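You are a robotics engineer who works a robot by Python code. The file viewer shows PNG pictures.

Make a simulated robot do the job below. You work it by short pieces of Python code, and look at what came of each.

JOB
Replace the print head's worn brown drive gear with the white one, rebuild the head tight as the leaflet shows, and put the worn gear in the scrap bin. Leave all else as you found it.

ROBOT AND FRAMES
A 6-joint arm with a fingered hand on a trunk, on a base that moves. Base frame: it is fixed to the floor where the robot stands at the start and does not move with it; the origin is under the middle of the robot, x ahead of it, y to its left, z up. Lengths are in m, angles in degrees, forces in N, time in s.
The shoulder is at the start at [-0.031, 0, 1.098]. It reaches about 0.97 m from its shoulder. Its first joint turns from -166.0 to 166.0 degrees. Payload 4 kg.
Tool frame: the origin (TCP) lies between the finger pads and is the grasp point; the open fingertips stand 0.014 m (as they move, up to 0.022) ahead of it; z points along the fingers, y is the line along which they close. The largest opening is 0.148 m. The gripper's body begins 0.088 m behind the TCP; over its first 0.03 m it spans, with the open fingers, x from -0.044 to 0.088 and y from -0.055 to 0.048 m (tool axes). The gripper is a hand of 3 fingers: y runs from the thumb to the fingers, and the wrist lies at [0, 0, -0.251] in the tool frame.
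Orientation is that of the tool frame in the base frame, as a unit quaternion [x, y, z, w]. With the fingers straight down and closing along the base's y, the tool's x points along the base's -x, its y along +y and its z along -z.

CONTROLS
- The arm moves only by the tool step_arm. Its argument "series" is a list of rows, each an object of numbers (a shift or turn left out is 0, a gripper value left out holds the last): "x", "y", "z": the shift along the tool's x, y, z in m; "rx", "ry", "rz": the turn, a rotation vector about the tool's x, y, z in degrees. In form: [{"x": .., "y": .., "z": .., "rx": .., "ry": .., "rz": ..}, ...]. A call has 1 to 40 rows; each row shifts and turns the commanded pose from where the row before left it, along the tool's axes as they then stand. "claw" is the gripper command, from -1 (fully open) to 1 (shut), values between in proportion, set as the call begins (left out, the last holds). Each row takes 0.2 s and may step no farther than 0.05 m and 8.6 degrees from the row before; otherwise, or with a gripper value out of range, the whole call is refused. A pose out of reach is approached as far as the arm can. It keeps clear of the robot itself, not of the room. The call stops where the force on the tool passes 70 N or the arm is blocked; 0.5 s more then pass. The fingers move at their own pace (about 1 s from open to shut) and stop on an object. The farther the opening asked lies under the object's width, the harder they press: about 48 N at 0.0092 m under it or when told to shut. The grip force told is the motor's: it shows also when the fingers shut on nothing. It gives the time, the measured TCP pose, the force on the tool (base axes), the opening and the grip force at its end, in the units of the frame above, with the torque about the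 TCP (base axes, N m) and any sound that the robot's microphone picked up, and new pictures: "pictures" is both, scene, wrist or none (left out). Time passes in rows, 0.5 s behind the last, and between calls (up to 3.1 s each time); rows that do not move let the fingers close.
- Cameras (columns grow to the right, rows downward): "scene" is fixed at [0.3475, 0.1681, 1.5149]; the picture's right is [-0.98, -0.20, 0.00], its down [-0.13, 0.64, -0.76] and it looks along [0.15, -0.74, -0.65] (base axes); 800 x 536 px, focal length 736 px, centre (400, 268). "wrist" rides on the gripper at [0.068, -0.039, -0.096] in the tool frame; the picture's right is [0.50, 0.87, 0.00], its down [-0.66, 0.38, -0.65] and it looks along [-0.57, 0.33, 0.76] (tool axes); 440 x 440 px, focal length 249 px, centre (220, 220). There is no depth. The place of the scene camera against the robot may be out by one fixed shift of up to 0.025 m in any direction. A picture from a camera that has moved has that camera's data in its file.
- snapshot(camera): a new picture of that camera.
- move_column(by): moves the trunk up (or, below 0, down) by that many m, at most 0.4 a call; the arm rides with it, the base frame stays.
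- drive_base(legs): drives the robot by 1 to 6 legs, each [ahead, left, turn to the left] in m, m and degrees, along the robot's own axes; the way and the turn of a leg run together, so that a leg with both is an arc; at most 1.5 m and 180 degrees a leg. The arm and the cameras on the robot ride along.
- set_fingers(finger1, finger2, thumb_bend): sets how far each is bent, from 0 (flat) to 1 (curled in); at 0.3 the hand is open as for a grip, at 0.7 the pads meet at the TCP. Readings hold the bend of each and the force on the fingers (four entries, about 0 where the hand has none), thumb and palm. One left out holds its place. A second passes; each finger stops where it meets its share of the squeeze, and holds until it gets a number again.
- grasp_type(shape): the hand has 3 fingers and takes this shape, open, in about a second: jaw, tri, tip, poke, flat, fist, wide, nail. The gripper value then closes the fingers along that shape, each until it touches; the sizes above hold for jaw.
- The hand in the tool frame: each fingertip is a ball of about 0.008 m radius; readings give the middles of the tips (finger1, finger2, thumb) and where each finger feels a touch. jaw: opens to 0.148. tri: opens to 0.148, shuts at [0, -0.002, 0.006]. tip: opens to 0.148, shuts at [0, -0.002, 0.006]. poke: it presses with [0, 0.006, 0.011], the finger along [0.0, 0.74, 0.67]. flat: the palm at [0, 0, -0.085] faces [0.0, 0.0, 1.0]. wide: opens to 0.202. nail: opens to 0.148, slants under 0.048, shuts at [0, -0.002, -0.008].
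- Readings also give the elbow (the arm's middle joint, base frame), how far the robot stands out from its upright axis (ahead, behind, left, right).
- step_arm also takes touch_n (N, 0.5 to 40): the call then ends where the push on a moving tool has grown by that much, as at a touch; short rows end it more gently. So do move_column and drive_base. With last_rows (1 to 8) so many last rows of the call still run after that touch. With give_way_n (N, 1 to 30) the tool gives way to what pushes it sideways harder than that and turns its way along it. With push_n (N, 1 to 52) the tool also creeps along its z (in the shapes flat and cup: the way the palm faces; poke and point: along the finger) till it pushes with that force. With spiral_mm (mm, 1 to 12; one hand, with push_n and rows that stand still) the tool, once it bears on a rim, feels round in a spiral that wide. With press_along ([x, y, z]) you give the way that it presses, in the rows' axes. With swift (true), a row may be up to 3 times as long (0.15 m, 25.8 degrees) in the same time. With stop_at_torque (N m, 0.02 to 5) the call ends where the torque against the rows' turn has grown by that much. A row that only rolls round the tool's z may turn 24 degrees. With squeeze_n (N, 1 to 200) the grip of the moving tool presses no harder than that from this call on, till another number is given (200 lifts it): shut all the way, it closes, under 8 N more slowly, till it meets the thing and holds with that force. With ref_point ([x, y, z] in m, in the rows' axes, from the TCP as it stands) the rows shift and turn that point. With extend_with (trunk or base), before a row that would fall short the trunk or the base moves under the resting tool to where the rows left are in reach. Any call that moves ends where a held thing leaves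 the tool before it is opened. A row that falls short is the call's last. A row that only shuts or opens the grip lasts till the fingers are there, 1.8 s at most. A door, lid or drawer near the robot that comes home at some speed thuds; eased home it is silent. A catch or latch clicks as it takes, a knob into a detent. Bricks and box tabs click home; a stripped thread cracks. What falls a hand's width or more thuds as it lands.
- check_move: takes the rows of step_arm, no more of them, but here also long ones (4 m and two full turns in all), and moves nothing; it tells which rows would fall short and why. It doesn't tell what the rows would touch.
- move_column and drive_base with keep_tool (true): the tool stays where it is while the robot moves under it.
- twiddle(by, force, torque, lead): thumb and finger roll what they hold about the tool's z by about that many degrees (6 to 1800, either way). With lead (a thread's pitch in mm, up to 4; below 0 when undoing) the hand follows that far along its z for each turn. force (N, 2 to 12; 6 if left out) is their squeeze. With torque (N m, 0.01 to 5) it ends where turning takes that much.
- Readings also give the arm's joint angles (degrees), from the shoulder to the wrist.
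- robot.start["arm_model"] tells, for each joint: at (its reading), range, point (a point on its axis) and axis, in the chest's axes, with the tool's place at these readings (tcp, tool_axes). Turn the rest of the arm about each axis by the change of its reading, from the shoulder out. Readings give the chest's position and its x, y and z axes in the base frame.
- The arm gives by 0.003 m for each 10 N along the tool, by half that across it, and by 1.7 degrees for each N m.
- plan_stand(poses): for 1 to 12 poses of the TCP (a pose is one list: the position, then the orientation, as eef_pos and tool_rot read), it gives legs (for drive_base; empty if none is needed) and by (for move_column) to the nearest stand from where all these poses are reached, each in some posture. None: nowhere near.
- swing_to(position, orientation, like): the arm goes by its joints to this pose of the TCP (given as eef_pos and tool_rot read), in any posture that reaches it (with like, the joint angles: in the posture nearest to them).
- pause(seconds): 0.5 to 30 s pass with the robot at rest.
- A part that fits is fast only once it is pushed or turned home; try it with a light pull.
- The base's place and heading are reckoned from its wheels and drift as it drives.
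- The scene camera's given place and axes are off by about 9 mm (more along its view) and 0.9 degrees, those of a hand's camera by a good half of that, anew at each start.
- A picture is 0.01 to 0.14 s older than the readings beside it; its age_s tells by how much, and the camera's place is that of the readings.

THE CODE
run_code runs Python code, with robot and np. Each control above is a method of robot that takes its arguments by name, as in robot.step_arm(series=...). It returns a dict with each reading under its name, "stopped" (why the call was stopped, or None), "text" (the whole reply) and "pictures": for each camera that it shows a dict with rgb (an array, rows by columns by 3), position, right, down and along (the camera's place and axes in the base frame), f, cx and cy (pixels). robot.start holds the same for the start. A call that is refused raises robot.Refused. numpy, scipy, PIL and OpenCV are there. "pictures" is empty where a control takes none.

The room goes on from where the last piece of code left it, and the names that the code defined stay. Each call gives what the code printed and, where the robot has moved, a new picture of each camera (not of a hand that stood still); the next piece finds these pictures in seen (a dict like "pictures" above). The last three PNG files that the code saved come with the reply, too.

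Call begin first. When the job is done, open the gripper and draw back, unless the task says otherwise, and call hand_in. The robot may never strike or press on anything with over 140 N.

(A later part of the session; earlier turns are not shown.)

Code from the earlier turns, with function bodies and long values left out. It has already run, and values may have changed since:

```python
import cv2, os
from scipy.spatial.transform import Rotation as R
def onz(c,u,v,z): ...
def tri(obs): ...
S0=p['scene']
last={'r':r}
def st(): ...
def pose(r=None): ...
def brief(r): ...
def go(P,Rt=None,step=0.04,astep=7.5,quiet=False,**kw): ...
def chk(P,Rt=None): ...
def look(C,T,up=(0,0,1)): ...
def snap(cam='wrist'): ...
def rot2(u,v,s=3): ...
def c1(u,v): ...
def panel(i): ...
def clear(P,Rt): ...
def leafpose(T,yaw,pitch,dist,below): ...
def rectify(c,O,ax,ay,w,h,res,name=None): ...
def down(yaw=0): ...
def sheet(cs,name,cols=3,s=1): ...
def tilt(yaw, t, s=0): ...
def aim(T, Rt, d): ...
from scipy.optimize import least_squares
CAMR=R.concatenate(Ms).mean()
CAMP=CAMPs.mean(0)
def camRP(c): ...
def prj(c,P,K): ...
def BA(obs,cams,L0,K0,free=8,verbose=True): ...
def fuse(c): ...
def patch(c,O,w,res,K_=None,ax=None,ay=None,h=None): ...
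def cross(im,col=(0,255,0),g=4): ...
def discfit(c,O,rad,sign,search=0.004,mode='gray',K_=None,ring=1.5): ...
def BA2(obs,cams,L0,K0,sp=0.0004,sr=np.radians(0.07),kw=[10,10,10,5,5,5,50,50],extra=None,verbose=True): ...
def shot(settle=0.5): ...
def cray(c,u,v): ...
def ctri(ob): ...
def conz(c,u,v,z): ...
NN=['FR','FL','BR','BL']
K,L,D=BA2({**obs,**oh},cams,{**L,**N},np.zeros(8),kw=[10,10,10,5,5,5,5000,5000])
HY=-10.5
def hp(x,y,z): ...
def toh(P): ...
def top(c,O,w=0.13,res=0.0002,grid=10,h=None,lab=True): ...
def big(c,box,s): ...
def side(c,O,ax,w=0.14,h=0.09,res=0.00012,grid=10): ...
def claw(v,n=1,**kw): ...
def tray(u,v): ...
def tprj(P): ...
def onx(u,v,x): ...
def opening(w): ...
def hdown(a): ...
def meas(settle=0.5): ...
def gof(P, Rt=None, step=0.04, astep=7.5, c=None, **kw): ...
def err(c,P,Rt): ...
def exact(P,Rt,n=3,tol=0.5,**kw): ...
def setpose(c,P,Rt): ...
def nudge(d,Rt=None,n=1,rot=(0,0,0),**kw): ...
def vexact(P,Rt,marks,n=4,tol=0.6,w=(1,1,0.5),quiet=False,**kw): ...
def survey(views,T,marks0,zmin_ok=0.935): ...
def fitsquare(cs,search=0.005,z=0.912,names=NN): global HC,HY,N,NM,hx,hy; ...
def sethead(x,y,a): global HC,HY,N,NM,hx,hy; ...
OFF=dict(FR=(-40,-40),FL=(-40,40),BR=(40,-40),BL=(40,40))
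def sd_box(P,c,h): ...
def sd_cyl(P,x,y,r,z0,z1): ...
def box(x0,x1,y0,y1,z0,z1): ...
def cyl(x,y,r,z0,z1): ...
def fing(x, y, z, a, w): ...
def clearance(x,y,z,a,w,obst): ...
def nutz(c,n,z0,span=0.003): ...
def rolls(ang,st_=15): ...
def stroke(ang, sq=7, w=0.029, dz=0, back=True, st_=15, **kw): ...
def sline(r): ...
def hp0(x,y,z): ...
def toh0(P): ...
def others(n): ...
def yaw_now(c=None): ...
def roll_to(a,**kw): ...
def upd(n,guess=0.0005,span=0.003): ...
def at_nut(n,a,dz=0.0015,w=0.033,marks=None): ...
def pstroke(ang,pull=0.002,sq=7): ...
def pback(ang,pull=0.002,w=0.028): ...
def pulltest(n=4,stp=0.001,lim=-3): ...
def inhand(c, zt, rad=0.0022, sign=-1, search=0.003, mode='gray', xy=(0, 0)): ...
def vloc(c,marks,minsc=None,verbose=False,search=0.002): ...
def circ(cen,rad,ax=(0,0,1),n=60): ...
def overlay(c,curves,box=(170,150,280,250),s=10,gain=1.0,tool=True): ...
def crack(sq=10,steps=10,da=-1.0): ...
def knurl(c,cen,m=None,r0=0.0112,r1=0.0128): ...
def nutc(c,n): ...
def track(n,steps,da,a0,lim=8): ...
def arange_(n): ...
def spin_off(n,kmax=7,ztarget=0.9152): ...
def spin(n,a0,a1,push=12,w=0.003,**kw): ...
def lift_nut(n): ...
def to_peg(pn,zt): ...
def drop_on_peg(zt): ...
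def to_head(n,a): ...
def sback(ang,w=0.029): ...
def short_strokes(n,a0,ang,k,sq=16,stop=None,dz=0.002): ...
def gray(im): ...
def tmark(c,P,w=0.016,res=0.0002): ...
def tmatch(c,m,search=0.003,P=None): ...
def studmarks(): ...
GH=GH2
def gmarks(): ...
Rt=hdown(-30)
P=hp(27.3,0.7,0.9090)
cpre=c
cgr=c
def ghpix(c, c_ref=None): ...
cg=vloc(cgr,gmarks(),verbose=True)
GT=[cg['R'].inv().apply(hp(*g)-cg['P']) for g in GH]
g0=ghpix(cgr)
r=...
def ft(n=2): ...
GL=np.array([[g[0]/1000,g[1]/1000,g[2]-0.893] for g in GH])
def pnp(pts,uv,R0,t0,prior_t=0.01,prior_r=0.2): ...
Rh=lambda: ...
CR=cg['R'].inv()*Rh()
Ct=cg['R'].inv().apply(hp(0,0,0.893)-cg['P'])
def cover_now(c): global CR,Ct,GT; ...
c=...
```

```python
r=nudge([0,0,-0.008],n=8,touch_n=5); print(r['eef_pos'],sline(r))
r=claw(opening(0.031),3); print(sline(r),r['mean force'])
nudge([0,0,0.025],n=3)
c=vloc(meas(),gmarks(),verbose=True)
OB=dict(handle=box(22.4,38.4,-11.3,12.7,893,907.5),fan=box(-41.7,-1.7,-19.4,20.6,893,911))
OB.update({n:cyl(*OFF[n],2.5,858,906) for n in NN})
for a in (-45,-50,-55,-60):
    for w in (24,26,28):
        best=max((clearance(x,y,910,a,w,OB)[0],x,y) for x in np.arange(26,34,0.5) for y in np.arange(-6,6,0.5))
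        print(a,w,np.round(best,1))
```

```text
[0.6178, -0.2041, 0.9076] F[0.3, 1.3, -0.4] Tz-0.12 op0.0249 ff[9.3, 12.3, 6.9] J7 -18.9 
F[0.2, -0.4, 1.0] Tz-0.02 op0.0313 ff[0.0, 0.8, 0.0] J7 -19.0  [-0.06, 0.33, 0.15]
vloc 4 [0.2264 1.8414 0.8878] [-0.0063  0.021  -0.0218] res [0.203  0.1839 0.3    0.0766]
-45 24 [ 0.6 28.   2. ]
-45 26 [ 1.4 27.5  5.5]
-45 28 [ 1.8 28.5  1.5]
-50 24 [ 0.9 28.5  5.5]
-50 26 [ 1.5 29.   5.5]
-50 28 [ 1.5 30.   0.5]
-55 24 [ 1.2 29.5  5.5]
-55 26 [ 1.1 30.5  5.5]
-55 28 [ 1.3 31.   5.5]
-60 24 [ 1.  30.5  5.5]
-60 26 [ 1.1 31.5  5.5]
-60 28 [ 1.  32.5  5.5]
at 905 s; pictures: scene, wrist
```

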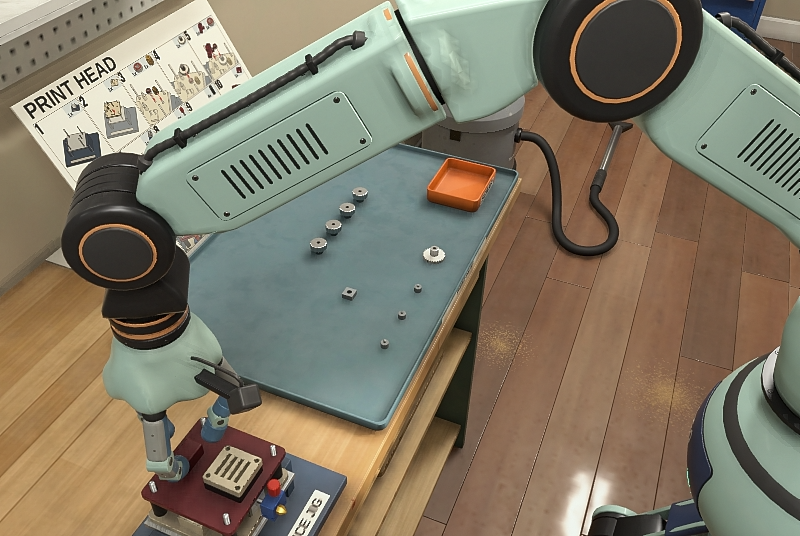

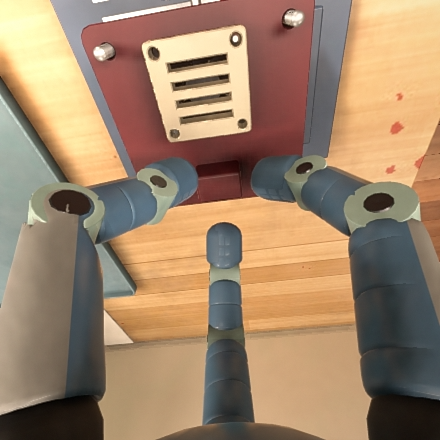

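```python
def spatch(c,O,w,h,res):
    n=int(w/res);m=int(h/res); X,Y=np.meshgrid((np.arange(n)-(n-1)/2)*res,(np.arange(m)-(m-1)/2)*res)
    Pp=np.array(O)+X[...,None]*np.array([0,-1.,0])+Y[...,None]*np.array([-1.,0,0]); d=Pp-c['position']; z=d@c['along']
    u=c['cx']+c['f']*(d@c['right'])/z-0.5; v=c['cy']+c['f']*(d@c['down'])/z-0.5
    return u.astype(np.float32),v.astype(np.float32)
def shift_px(A,B,box):
    x0,y0,x1,y1=box; a=cv2.resize(gray(A['rgb'][y0:y1,x0:x1]),None,fx=8,fy=8,interpolation=cv2.INTER_CUBIC)
    b=cv2.resize(gray(B['rgb'][y0-7:y1+7,x0-7:x1+7]),None,fx=8,fy=8,interpolation=cv2.INTER_CUBIC)
    sc=cv2.matchTemplate(b,a,cv2.TM_CCOEFF_NORMED); j,i=np.unravel_index(sc.argmax(),sc.shape); return (i-56)/8,(j-56)/8,round(float(sc.max()),2)
def jigshift(S):
    out=[]
    for box in [(295,487,332,525),(325,463,352,490)]:
        du,dv,sc=shift_px(S0,S,box); u=(box[0]+box[2])/2; v=(box[1]+box[3])/2
        P0=onz(S0,u,v,0.778); out.append((np.round((onz(S0,u+du,v+dv,0.778)-P0)[:2]*1000,1).tolist(),sc))
    return out
print(jigshift(snap('scene')),'expected',[np.round((hp(*p_,0)-hp0(*p_,0))[:2]*1000,1).tolist() for p_ in [(-70,-55),(-80,-100)]])
claw(opening(0.036),2)
go(hp(29,0,0.935),hdown(-30),quiet=True); c=meas()
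sheet([top(c,hp(30,0,0.9075),0.05,0.00008,grid=5),top(c,hp(-40,-40,0.893),0.025,0.00004,grid=5),top(c,hp(-40,40,0.893),0.025,0.00004,grid=5),top(c,hp(-22,0,0.911),0.05,0.00008,grid=5)],'a.png',cols=2)
```

```text
[([-2.5, 0.6], 0.96), ([-3.1, 0.9], 0.97)] expected [[-2.2, 0.6], [-2.9, 0.9]]
at 907 s; pictures: scene, wrist, a.png
```

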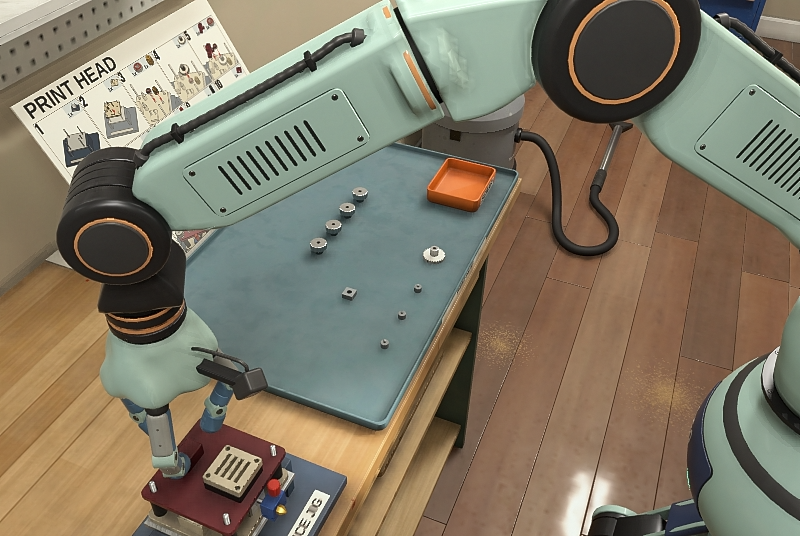

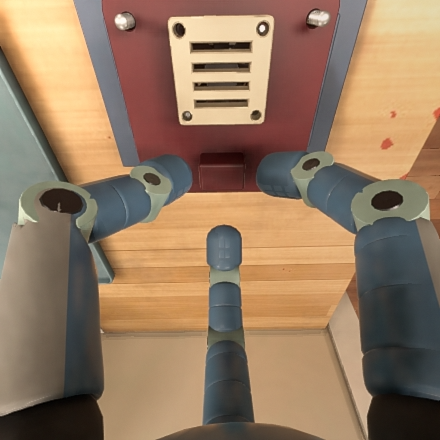

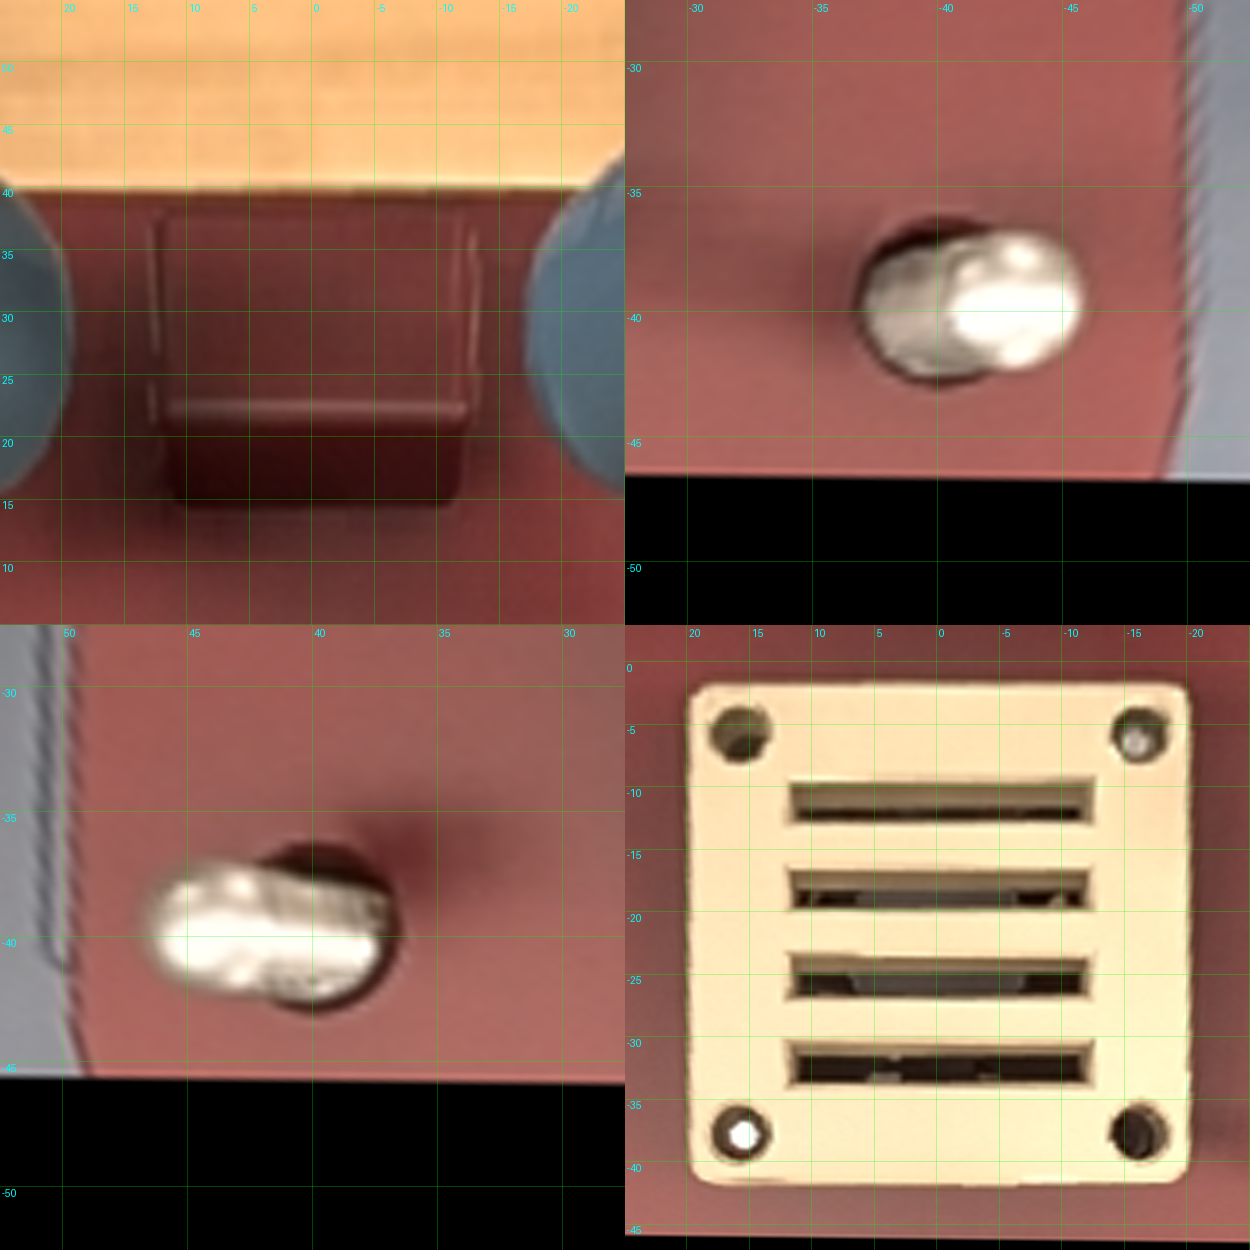

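```python
GH=[np.array([x+0.2,y-0.2,0.911]) for x,y in [(-6,16),(-6,-16),(-38,16),(-38,-16)]]
GL=np.array([[x/1000,y/1000,0.018] for x,y in [(-6,16),(-6,-16),(-38,16),(-38,-16)]])
claw(opening(0.033),3)
Rt=hdown(-30); P=hp(29,-0.2,0.9100)
c=vexact(P+[0,0,0.012],Rt,gmarks(),tol=1.0)
r=gof(P,Rt,c=c,step=0.004,touch_n=3); brief(r)
c=vexact(P,Rt,gmarks(),touch_n=3,tol=0.45,n=6); cpre=c; print(st()['mean force'],st()['finger forces'])
CR=c['R'].inv()*Rh(); Ct=c['R'].inv().apply(hp(0.2,-0.2,0.893)-c['P'])
r=claw(1,4,squeeze_n=9); print(sline(r),r['mean force'],r['fingertips'],r.get('touch'))
for i in range(3):
    c=meas(); print(sline(st()),st()['mean force'],cover_now(c))
print(st()['fingertips'],st().get('touch'))
```

```text
err mm [-0.7827  0.3629  0.2996] [ 0.1589 -0.1166 -0.1833] nv 4
t 911.0 pos [0.6203, -0.2077, 0.9093] F [0.3, -0.3, -0.5] T [0.02, 0.0, 0.02] open 0.0335 grip 0.0 stop None
err mm [ 0.2836  0.1861 -0.0556] [0.1433 0.2294 0.1157] nv 4
[-0.22, 0.11, -0.16] [0.0, 0.1, 0.1, 0.0, 0.0, 0.1]
F[0.3, 0.7, -0.1] Tz0.03 op0.0235 ff[5.0, 3.6, 5.2] J7 -27.3  [-0.15, -0.05, 0.14] [[0.018, 0.0111, 0.0058], [-0.0107, 0.0063, 0.005], [0.0001, -0.0194, 0.0056]] [[0.0157, 0.006, 0.0047], [-0.0075, 0.0039, 0.0054], [0.0025, -0.0159, 0.0059]]
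F[0.0, -1.0, 0.5] Tz0.01 op0.0241 ff[5.4, 3.9, 5.6] J7 -27.3  [-0.06, -0.72, -0.05] (array([-0.2098,  1.321 ,  0.8929]), array([ 0.7735, -2.1934,  0.0091]), np.float64(0.05166146012174977))
F[0.2, -0.2, -0.2] Tz0.02 op0.0235 ff[5.2, 3.9, 5.5] J7 -27.3  [0.03, 0.28, -0.15] (array([-0.1229,  1.2952,  0.893 ]), array([ 0.6919, -2.4888, -0.0273]), np.float64(0.05435152330167626))
F[-0.1, -0.6, 0.0] Tz0.00 op0.0235 ff[5.4, 3.9, 5.6] J7 -27.3  [-0.14, -0.05, 0.08] (array([-0.0931,  1.2857,  0.893 ]), array([ 0.6705, -2.5915, -0.0296]), np.float64(0.04123935552917147))
[[0.018, 0.0111, 0.0058], [-0.0107, 0.0063, 0.005], [0.0001, -0.0194, 0.0056]] [[0.0155, 0.0057, 0.0056], [-0.0071, 0.0041, 0.0054], [0.0036, -0.0162, 0.0057]]
at 915 s; pictures: scene, wrist
```

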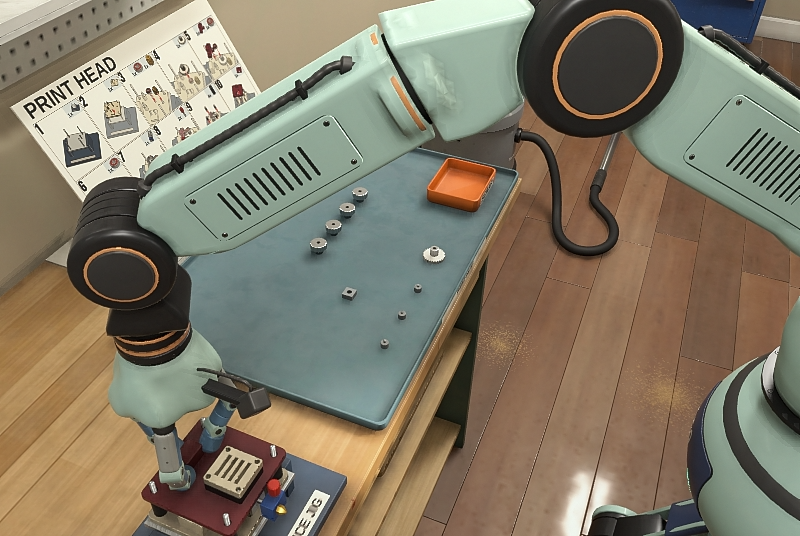

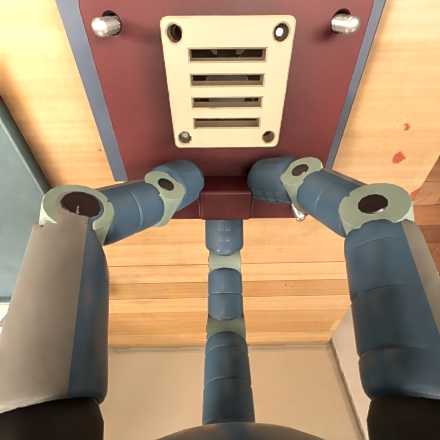

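```python
def cstat():
    c=meas(); x=cover_now(c); print('tcp',toh(c['P']),sline(st()),st()['mean force'],'cov',np.round(x[0],4),np.round(x[1],1),round(x[2],2)); return c,x
for i in range(5):
    r=nudge([0,0,0.002],n=2,touch_n=5); c,x=cstat()
    if r['stopped'] or abs(st()['wrist_torque'][2])>0.1: break
```

```text
tcp [30.0318 -0.1105  0.9107] F[-0.5, -0.1, -0.6] Tz0.00 op0.0235 ff[5.5, 4.0, 5.4] J7 -27.3  [0.2, -0.09, -0.67] cov [0.7245 0.634  0.8939] [ 0.4 -3.3  0. ] 0.1
tcp [29.202  -0.1767  0.9129] F[-0.3, 0.5, -0.8] Tz0.02 op0.0232 ff[5.8, 3.7, 5.6] J7 -27.3  [-0.07, 0.26, -0.78] cov [0.1636 0.5507 0.8958] [ 0.4 -4.2 -0.1] 0.15
tcp [29.104   0.0418  0.9151] F[-0.6, 0.0, -0.5] Tz-0.04 op0.0232 ff[5.8, 3.7, 5.6] J7 -27.3  [0.19, 0.09, -1.02] cov [0.1647 0.7407 0.898 ] [ 0.2 -4.5 -0.2] 0.13
tcp [30.4363 -0.2426  0.9172] F[0.4, 0.6, 0.2] Tz0.03 op0.0232 ff[5.8, 3.7, 5.6] J7 -27.3  [0.1, 0.19, -0.99] cov [1.5514 0.4421 0.9001] [ 0.2 -4.7 -0.1] 0.15
tcp [29.5964  0.474   0.9197] F[0.7, 1.0, -0.6] Tz0.02 op0.0232 ff[5.8, 3.7, 5.6] J7 -27.3  [0.08, 0.31, -0.55] cov [0.7474 1.2075 0.9026] [ 0.3 -4.8 -0.2] 0.15
at 921 s; pictures: scene, wrist
```

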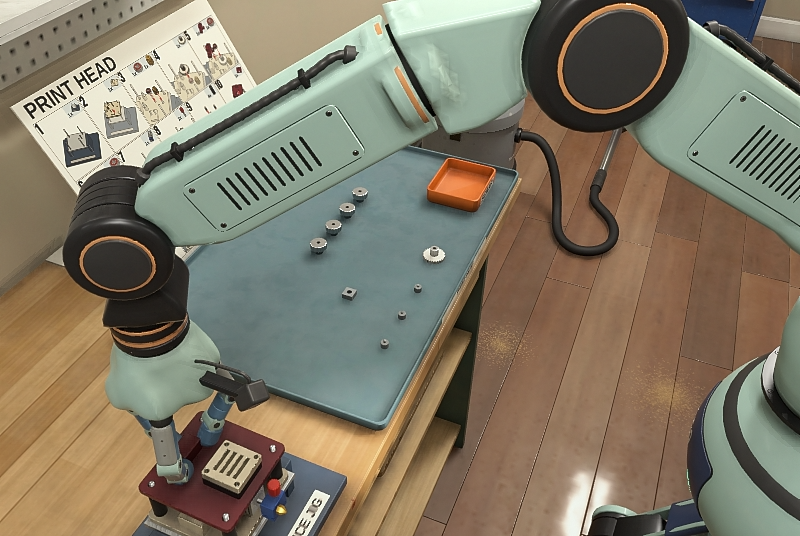

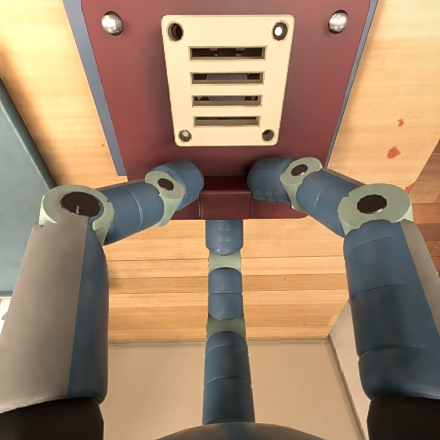

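```python
lift_ref=[c]
for i in range(5):
    r=nudge([0,0,0.003],n=2,touch_n=4); c,x=cstat(); lift_ref.append(c)
    if r['stopped'] or abs(st()['wrist_torque'][2])>0.1: break
sheet([np.vstack([big(c,(80,0,140,50),5),big(c,(305,0,365,50),5)]) for c in lift_ref[:5]],'a.png',cols=5)
```

```text
tcp [30.3912  0.9042  0.922 ] F[0.4, -0.1, -0.8] Tz0.01 op0.0232 ff[8.3, 5.1, 7.8] J7 -27.3  [0.16, -0.07, -0.88] cov [0.9695 1.4913 0.905 ] [ 1.5 -4.   0.5] 0.12
tcp [30.3115  0.7433  0.9254] F[0.3, -0.8, -1.0] Tz0.01 op0.0232 ff[8.2, 5.0, 7.8] J7 -27.3  [-0.21, 0.09, -1.11] cov [0.8819 1.4789 0.9084] [ 1.9 -4.3  0.4] 0.0
tcp [30.0559  0.7483  0.9288] F[0.5, -0.4, -0.9] Tz0.02 op0.0232 ff[8.0, 5.1, 8.2] J7 -27.3  [-0.04, 0.18, -0.83] cov [0.4218 1.1527 0.9116] [ 0.9 -3.5 -0.2] 0.0
tcp [31.3856 -0.2543  0.9315] F[-0.5, -0.2, -1.4] Tz-0.01 op0.0230 ff[8.4, 5.1, 8.6] J7 -27.4  [-0.04, -0.3, -0.98] cov [1.9283 0.2455 0.9149] [ 0.8 -3.4  0.1] 0.0
tcp [29.2839  0.0723  0.9344] F[0.1, 0.8, -1.2] Tz0.01 op0.0230 ff[8.5, 5.0, 8.7] J7 -27.3  [-0.13, 0.12, -0.64] cov [-0.6925  0.429   0.9178] [ 0.4 -1.8 -0.1] 0.01
at 927 s; pictures: scene, wrist, a.png
```

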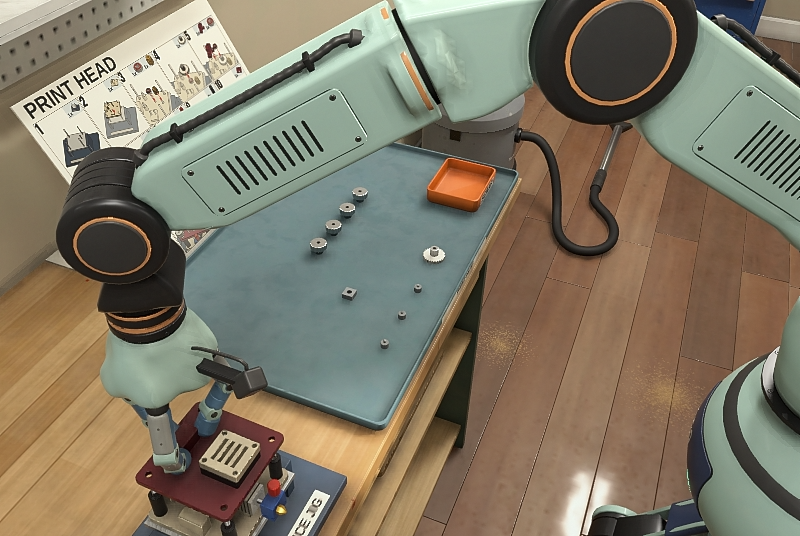

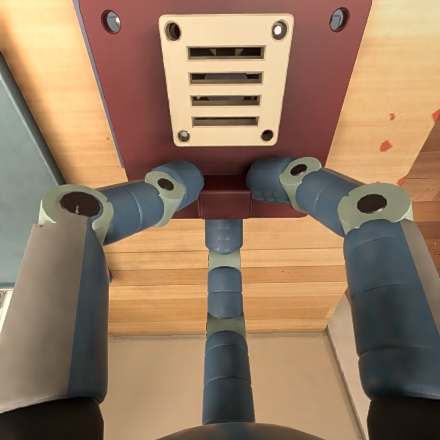

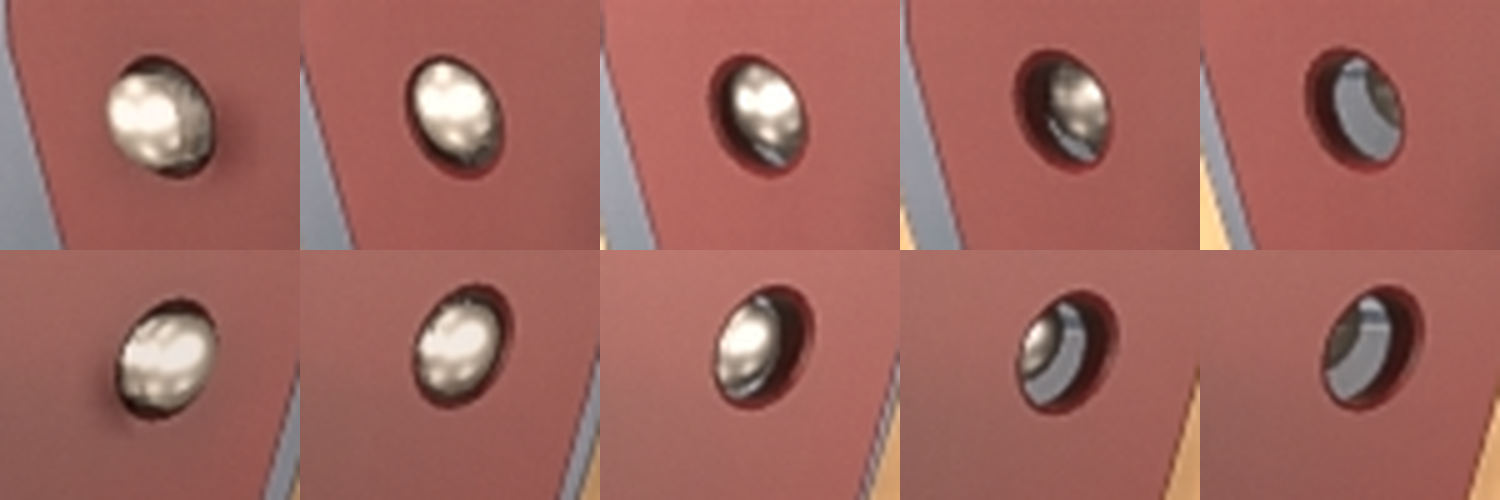

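```python
def smooth(P,Rt=None,vmax=0.015,**kw):
    P0,R0=pose(); Rt=R0 if Rt is None else Rt; d=np.array(P)-P0; dv=(R0.inv()*Rt).as_rotvec()
    n=int(max(4,np.ceil(np.linalg.norm(d)/vmax*1.4),np.ceil(np.degrees(np.linalg.norm(dv))/6*1.4)))
    w=np.minimum(np.minimum(np.arange(1,n+1),np.arange(n,0,-1)),max(1,n*0.28)); w=w/w.sum()
    rows=[];Rc=R0
    for k in w:
        v=Rc.inv().apply(d*k); a=np.degrees(dv*k); rows.append(dict(x=v[0],y=v[1],z=v[2],rx=a[0],ry=a[1],rz=a[2])); Rc=Rc*R.from_rotvec(dv*k)
    while rows:
        r=robot.step_arm(series=[{k:float(v) for k,v in x.items()} for x in rows[:40]],**kw); last['r']=r; rows=rows[40:]
        if r['stopped']: print('STOP',r['stopped']); break
    return r
Rcov=hdown(-30)
smooth(pose()[0]+[0,0,0.015],Rcov,vmax=0.008)
PC=np.array([0.655,-0.505,0.0])
r=smooth(PC+[0,0,0.95],Rcov); print(sline(r))
r=smooth(PC+[0,0,0.825],Rcov); c,x=cstat()
```

```text
F[0.7, -0.4, -0.3] Tz0.01 op0.0229 ff[8.5, 4.8, 8.7] J7 -56.4 
tcp [ 121.6286 -284.421     0.8253] F[-0.8, 0.0, -1.2] Tz0.05 op0.0229 ff[8.5, 4.9, 8.7] J7 -56.1  [0.15, -0.19, -0.64] cov [  91.6797 -283.8615    0.8076] [ 0.2 -2.6 -0.9] 0.0
at 938 s; pictures: scene, wrist
```

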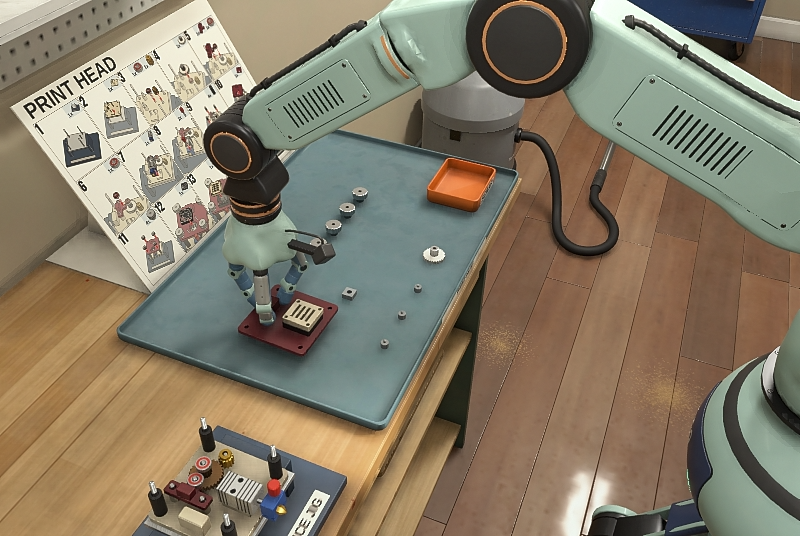

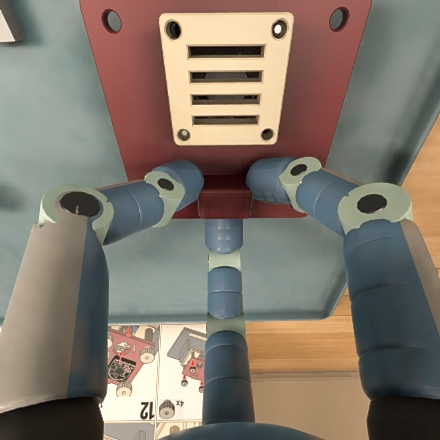

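```python
r=nudge([0,0,-0.014],n=4); r=nudge([0,0,-0.010],n=10,touch_n=3); print(r['eef_pos'],sline(r)); c,x=cstat()
if c['P'][2]<0.8075:
    claw(opening(0.034),3); cCovDown=meas(); nudge([0,0,0.03],n=3); cCovUp=meas()
    nudge([0,0,0.13],n=4,claw=-1)
    go([0.57,-0.26,0.99],hdown(20),quiet=True)
    ci=survey([(40,15,0.215),(-10,20,0.215),(-60,20,0.215),(-110,20,0.215),(-160,20,0.215),(-210,20,0.215)],hp(8,0,0.885),None,zmin_ok=0.922)
    sheet(ci,'a.png')
```

```text
[0.6536, -0.5059, 0.8065] F[0.4, -0.1, 0.8] Tz0.03 op0.0234 ff[9.8, 4.5, 10.0] J7 -56.1 stopped in row 9: the force on the tool changed by as much as was asked; the commanded pose now lies on the row's line, as far along as the tool got
tcp [ 121.7074 -284.6846    0.8061] F[0.1, 0.0, 0.7] Tz-0.01 op0.0236 ff[9.2, 4.9, 9.9] J7 -56.1  [-0.39, -0.23, 0.57] cov [  91.9213 -284.0217    0.7901] [ 0.  -2.3 -0.6] 0.0
at 961 s; pictures: scene, wrist, a.png
```

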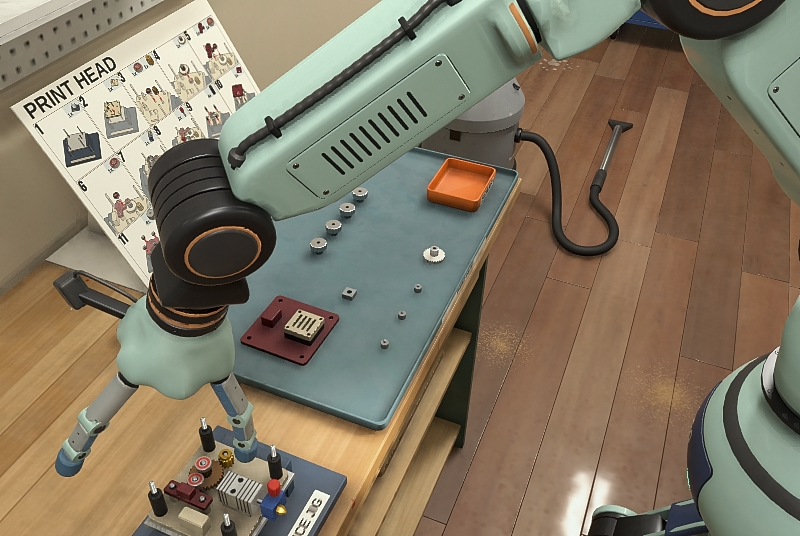

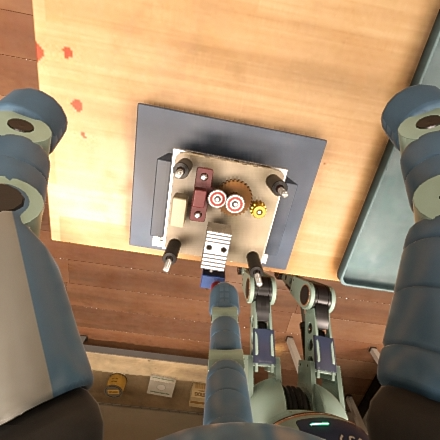

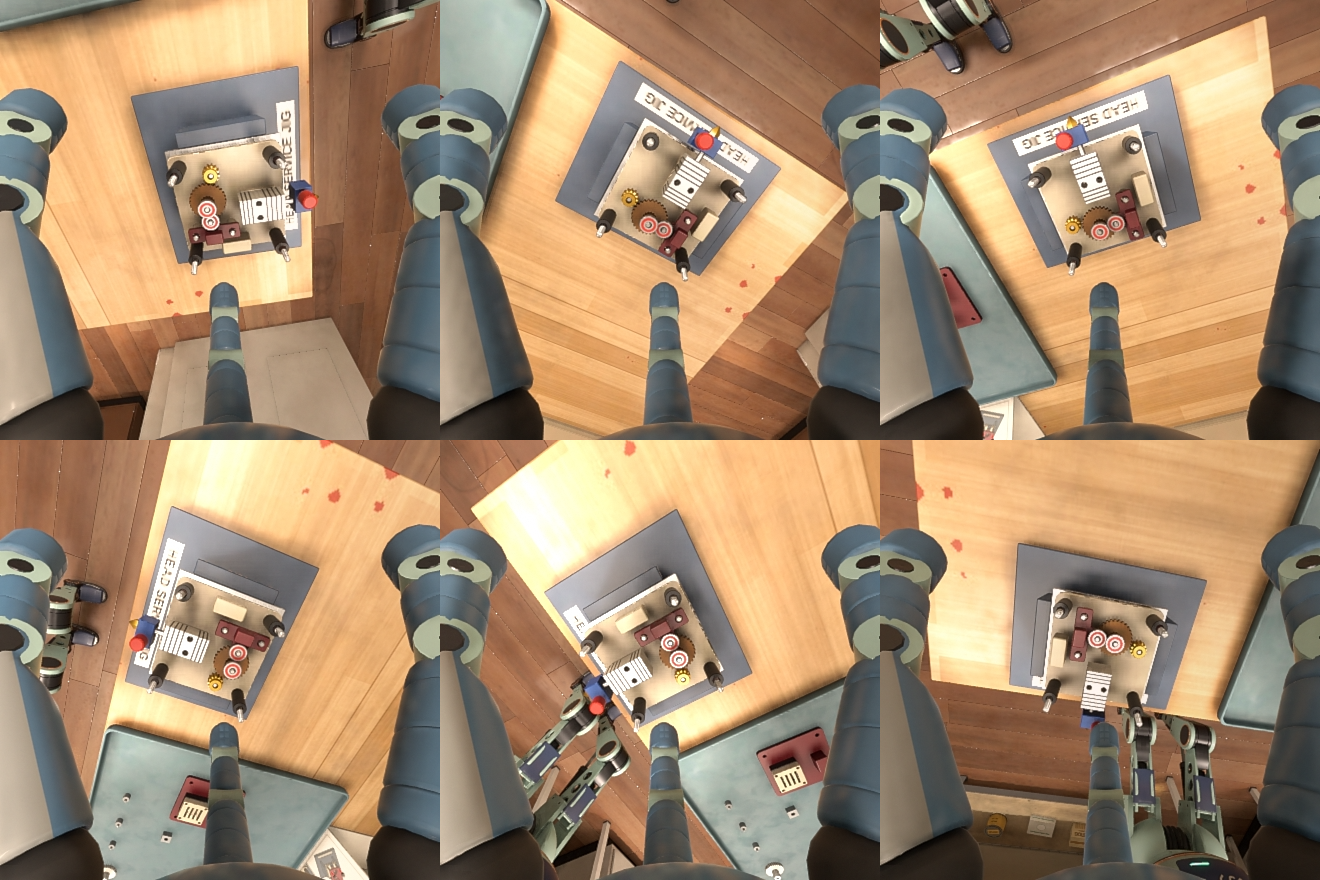

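```python
nudge([0,0,0.01],claw=opening(0.05))
def close_view(T,a,z=0.928,off=0.04):
    az=np.radians(HY+a+30); P=np.array(T)+off*np.array([np.cos(az),np.sin(az),0]); P[2]=z
    go(P,hdown(a),quiet=True); return meas()
go(np.r_[pose()[0][:2],0.95],hdown(-210),quiet=True)
cn=[close_view(hp(15,2,0),a,off=o) for a,o in [(-210,0.03),(-165,0.03),(-120,0.03),(-75,0.03),(-30,0.03),(15,0.03),(60,0.03),(100,0.0)]]
sheet([top(c,hp(10,0,0.885),0.10,0.00016,grid=10) for c in cn[0:8:2]],'a.png',cols=2)
sheet([big(c,(130,20,320,190),4) for c in cn[0:8:2]],'b.png',cols=2)
```

```text
at 980 s; pictures: scene, wrist, a.png, b.png
```

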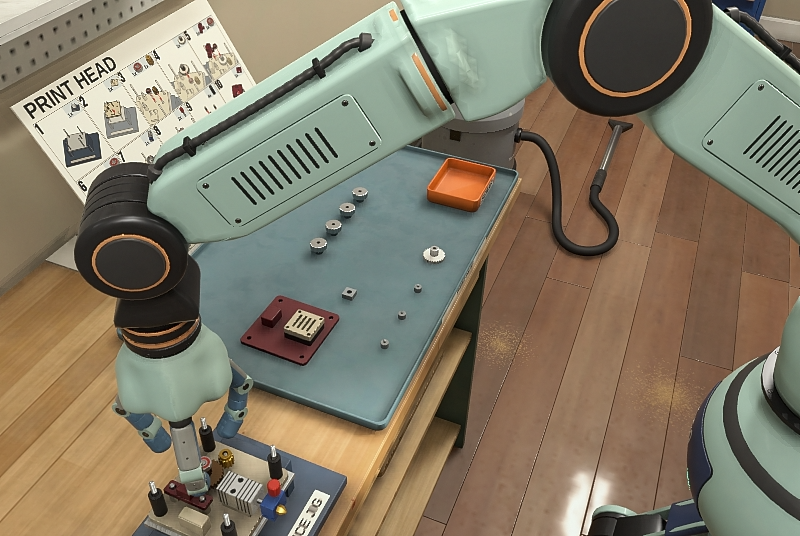

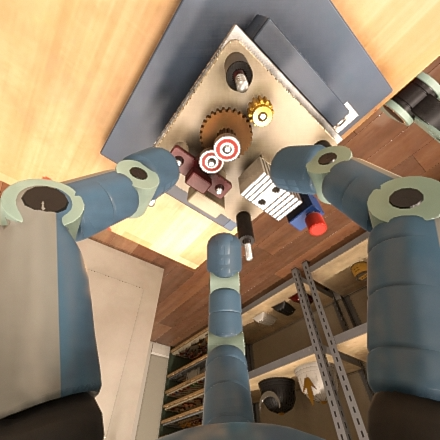

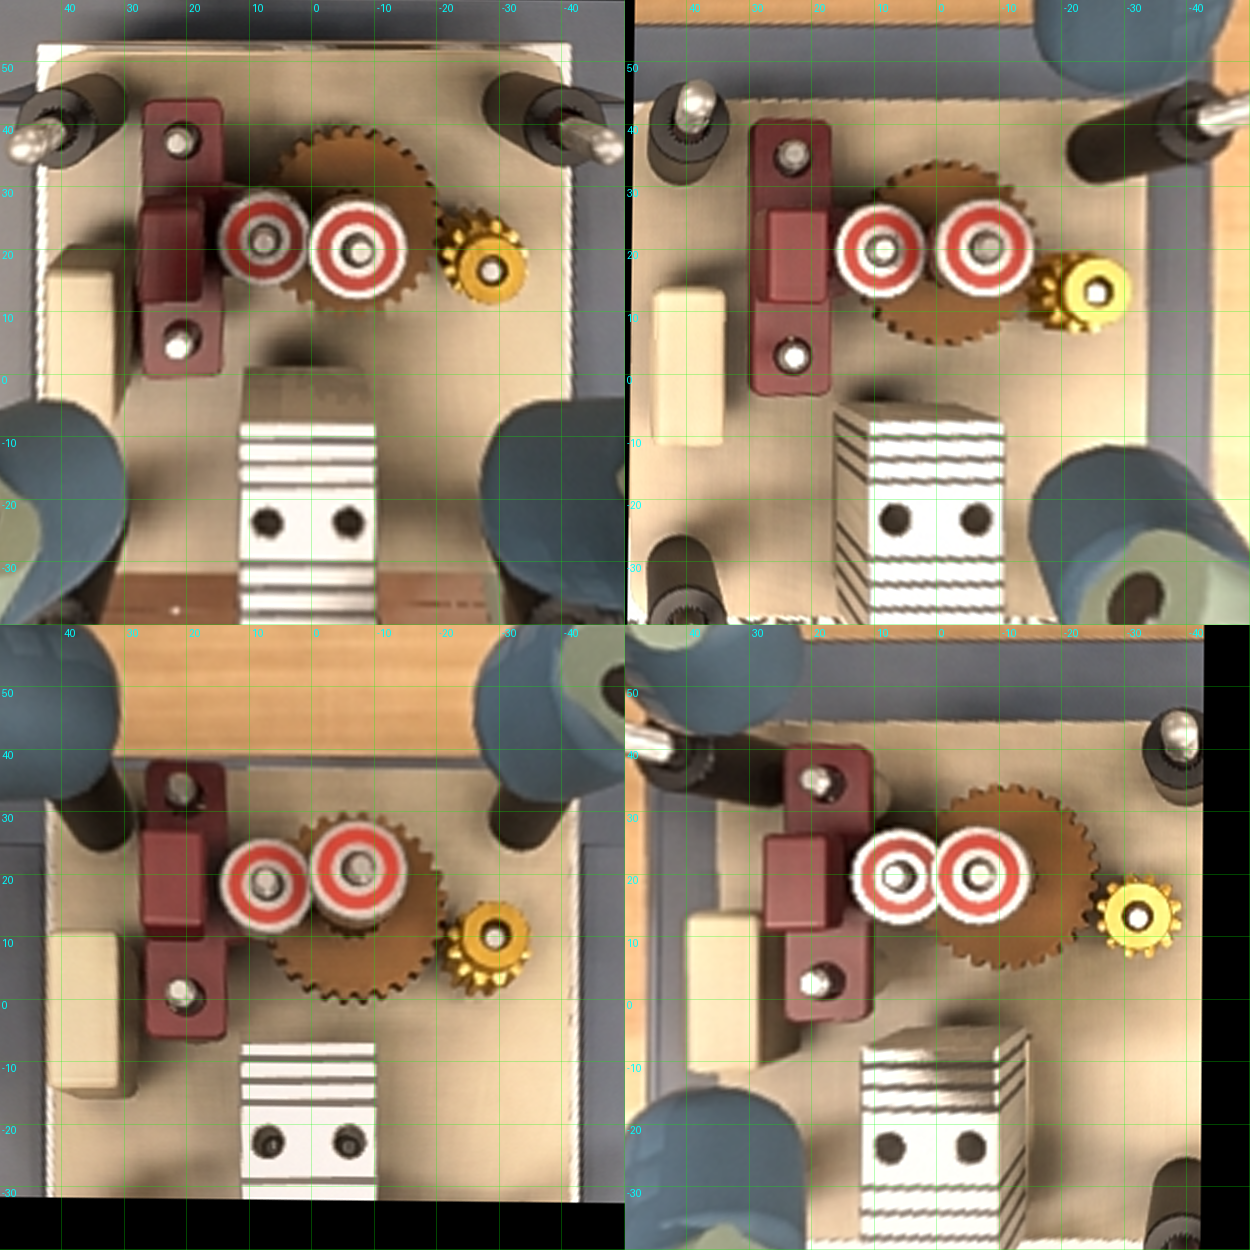

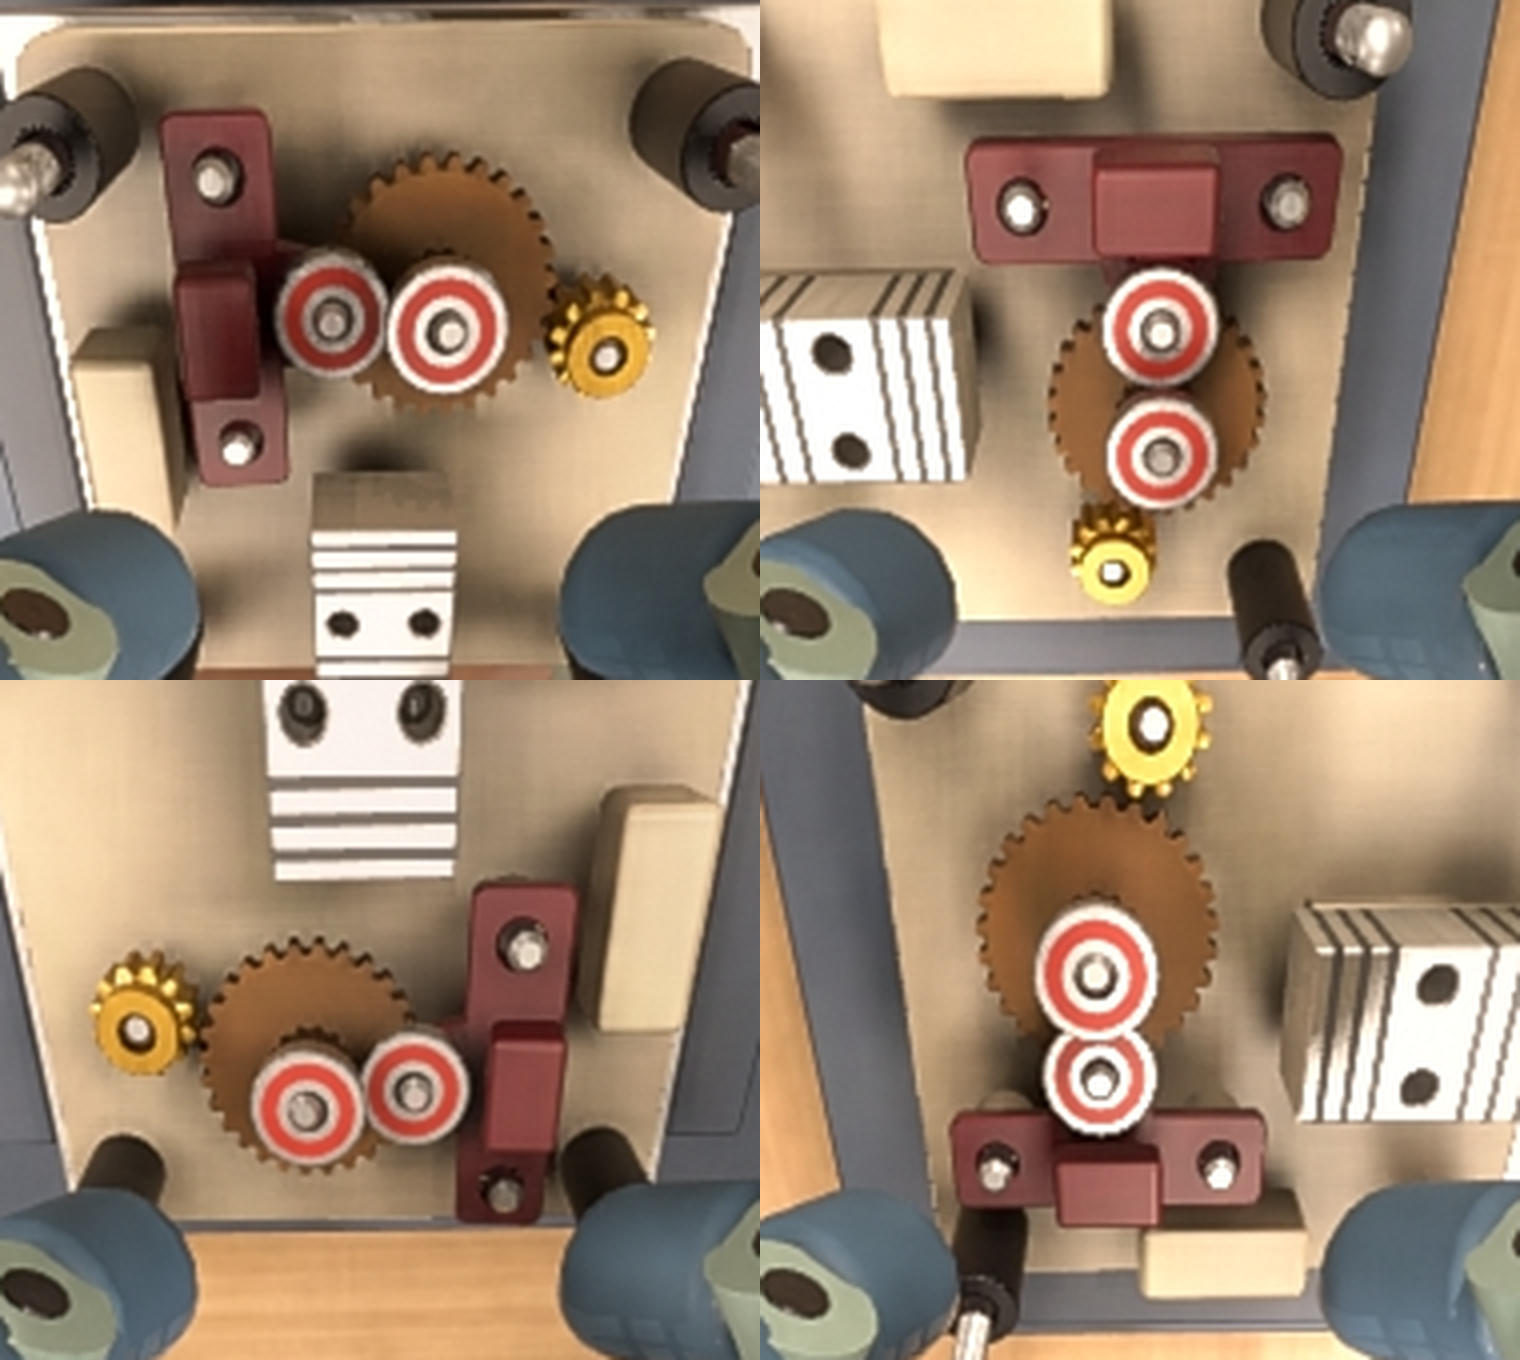

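```python
init=dict(h1=((-23.5,7,0.886),0.0024,-1,'gray',60),h2=((-23.5,-6,0.886),0.0024,-1,'gray',60),
 tb=((20,-7,0.887),0.0062,1,'rg',25),ib=((20,8.5,0.881),0.0060,1,'rg',25),
 pin=((12,-29.5,0.877),0.0016,1,'gray',40),lp1=((3,22.5,0.879),0.0019,1,'gray',40),lp2=((36,22.5,0.879),0.0019,1,'gray',40))
LI={n:hp(*v[0]) for n,v in init.items()}
camsI={200+i:c for i,c in enumerate(cn+ci)}
def detectI(cams,LI,search):
    ob={}
    for i,c in cams.items():
        for n,v in init.items():
            o=discfit(c,LI[n],v[1],v[2],search=search,mode=v[3],ring=1.25 if v[3]=='rg' else 1.5)
            if o and o[2]>v[4]: ob.setdefault(i,{})[n]=o[0]
    return ob
def BA3(ob,cams,L0,show=True):
    K_,L_,D_=BA2(ob,cams,L0,K,kw=[1e5]*8,verbose=False)
    cc={i:setpose(cams[i],cams[i]['P'],cams[i]['R']) for i in ob}
    for i in ob:
        Rc,C=camRP(cams[i]); Rc=Rc*R.from_rotvec(D_[i][3:]); C=C+D_[i][:3]; Rt=Rc*CAMR.inv(); cc[i]=setpose(cams[i],C-Rt.apply(CAMP),Rt)
    if show:
        for n in L_: print(n,toh(L_[n]),[round(float(np.linalg.norm(prj(cc[i],L_[n],K)-o[n])),1) for i,o in ob.items() if n in o])
    return L_,cc
ob=detectI(camsI,LI,0.003); LI,cc=BA3(ob,camsI,LI,show=False)
ob=detectI(cc,LI,0.0012); LI,cc=BA3(ob,camsI,LI)
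```

```text
h1 [-23.0945   6.9361   0.8855] [0.1, 0.5, 0.1, 0.3, 0.0, 0.1, 0.2, 0.2, 0.2, 0.1, 0.1, 0.1, 0.1, 0.1]
h2 [-23.0614  -6.0133   0.8856] [0.0, 0.2, 0.1, 0.2, 0.1, 0.0, 0.1, 0.2, 0.0, 0.0, 0.1, 0.0, 0.0, 0.1]
ib [20.1325  7.5603  0.8796] [0.4, 0.2, 0.1, 0.2, 0.2, 0.3, 0.1, 0.4, 0.2, 0.2, 0.1, 0.1, 0.1, 0.3]
lp1 [ 2.2533 21.7676  0.8788] [0.4, 0.2, 0.1, 0.2, 0.2, 0.4, 0.2, 0.4, 0.1, 0.1, 0.1, 0.1, 0.1, 0.2]
lp2 [36.1791 21.6393  0.8783] [0.1, 0.2, 0.4, 0.2, 0.3, 0.1, 0.3, 0.1, 0.3, 0.2, 0.1, 0.1, 0.5]
pin [ 13.0805 -31.748    0.8734] [0.1, 0.1, 0.1, 0.1, 0.2, 0.2, 0.1, 0.0, 0.1, 0.1, 0.1, 0.0, 0.1, 0.1]
tb [20.305  -7.4145  0.8858] [0.0, 0.1, 0.1, 0.1, 0.1, 0.1, 0.1, 0.0, 0.1, 0.1, 0.0, 0.0, 0.0, 0.1]
at 980 s; pictures: none, as the robot has not moved
```

```python
def wbox(x0,x1,y0,y1,z0,z1):
    q=[(x0,y0),(x1,y0),(x1,y1),(x0,y1),(x0,y0)]
    return [np.array([hp(x,y,z/1000) for x,y in q]) for z in (z0,z1)]+[np.array([hp(x,y,z0/1000),hp(x,y,z1/1000)]) for x,y in q[:4]]
def wcyl(x,y,r,*zs): return [circ(hp(x,y,z/1000),r/1000) for z in zs]
def wview(c,curves,cen,half=45,s=7):
    u,v=prj(c,cen,K); u=int(np.clip(u,half,440-half)); v=int(np.clip(v,half,440-half))
    return overlay(c,curves,box=(u-half,v-half,u+half,v+half),s=s,tool=False)
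model=wbox(-3.8,42.2,14.7,28.7,870.6,874.6)+wbox(11.2,27.2,17.7,27.7,874.6,885.6)+wcyl(20.1,7.6,7.5,879.6,874.6)+wcyl(20.3,-7.4,7.5,885.8,880.8)+wbox(-14,14,34,45,858,878)+wcyl(20.3,-7.4,18,868)
sheet([wview(cc[200+i],model,hp(18,14,0.877),half=55,s=6) for i in (0,2,4,6)],'a.png',cols=2)
```

```text
at 980 s; pictures: a.png
```

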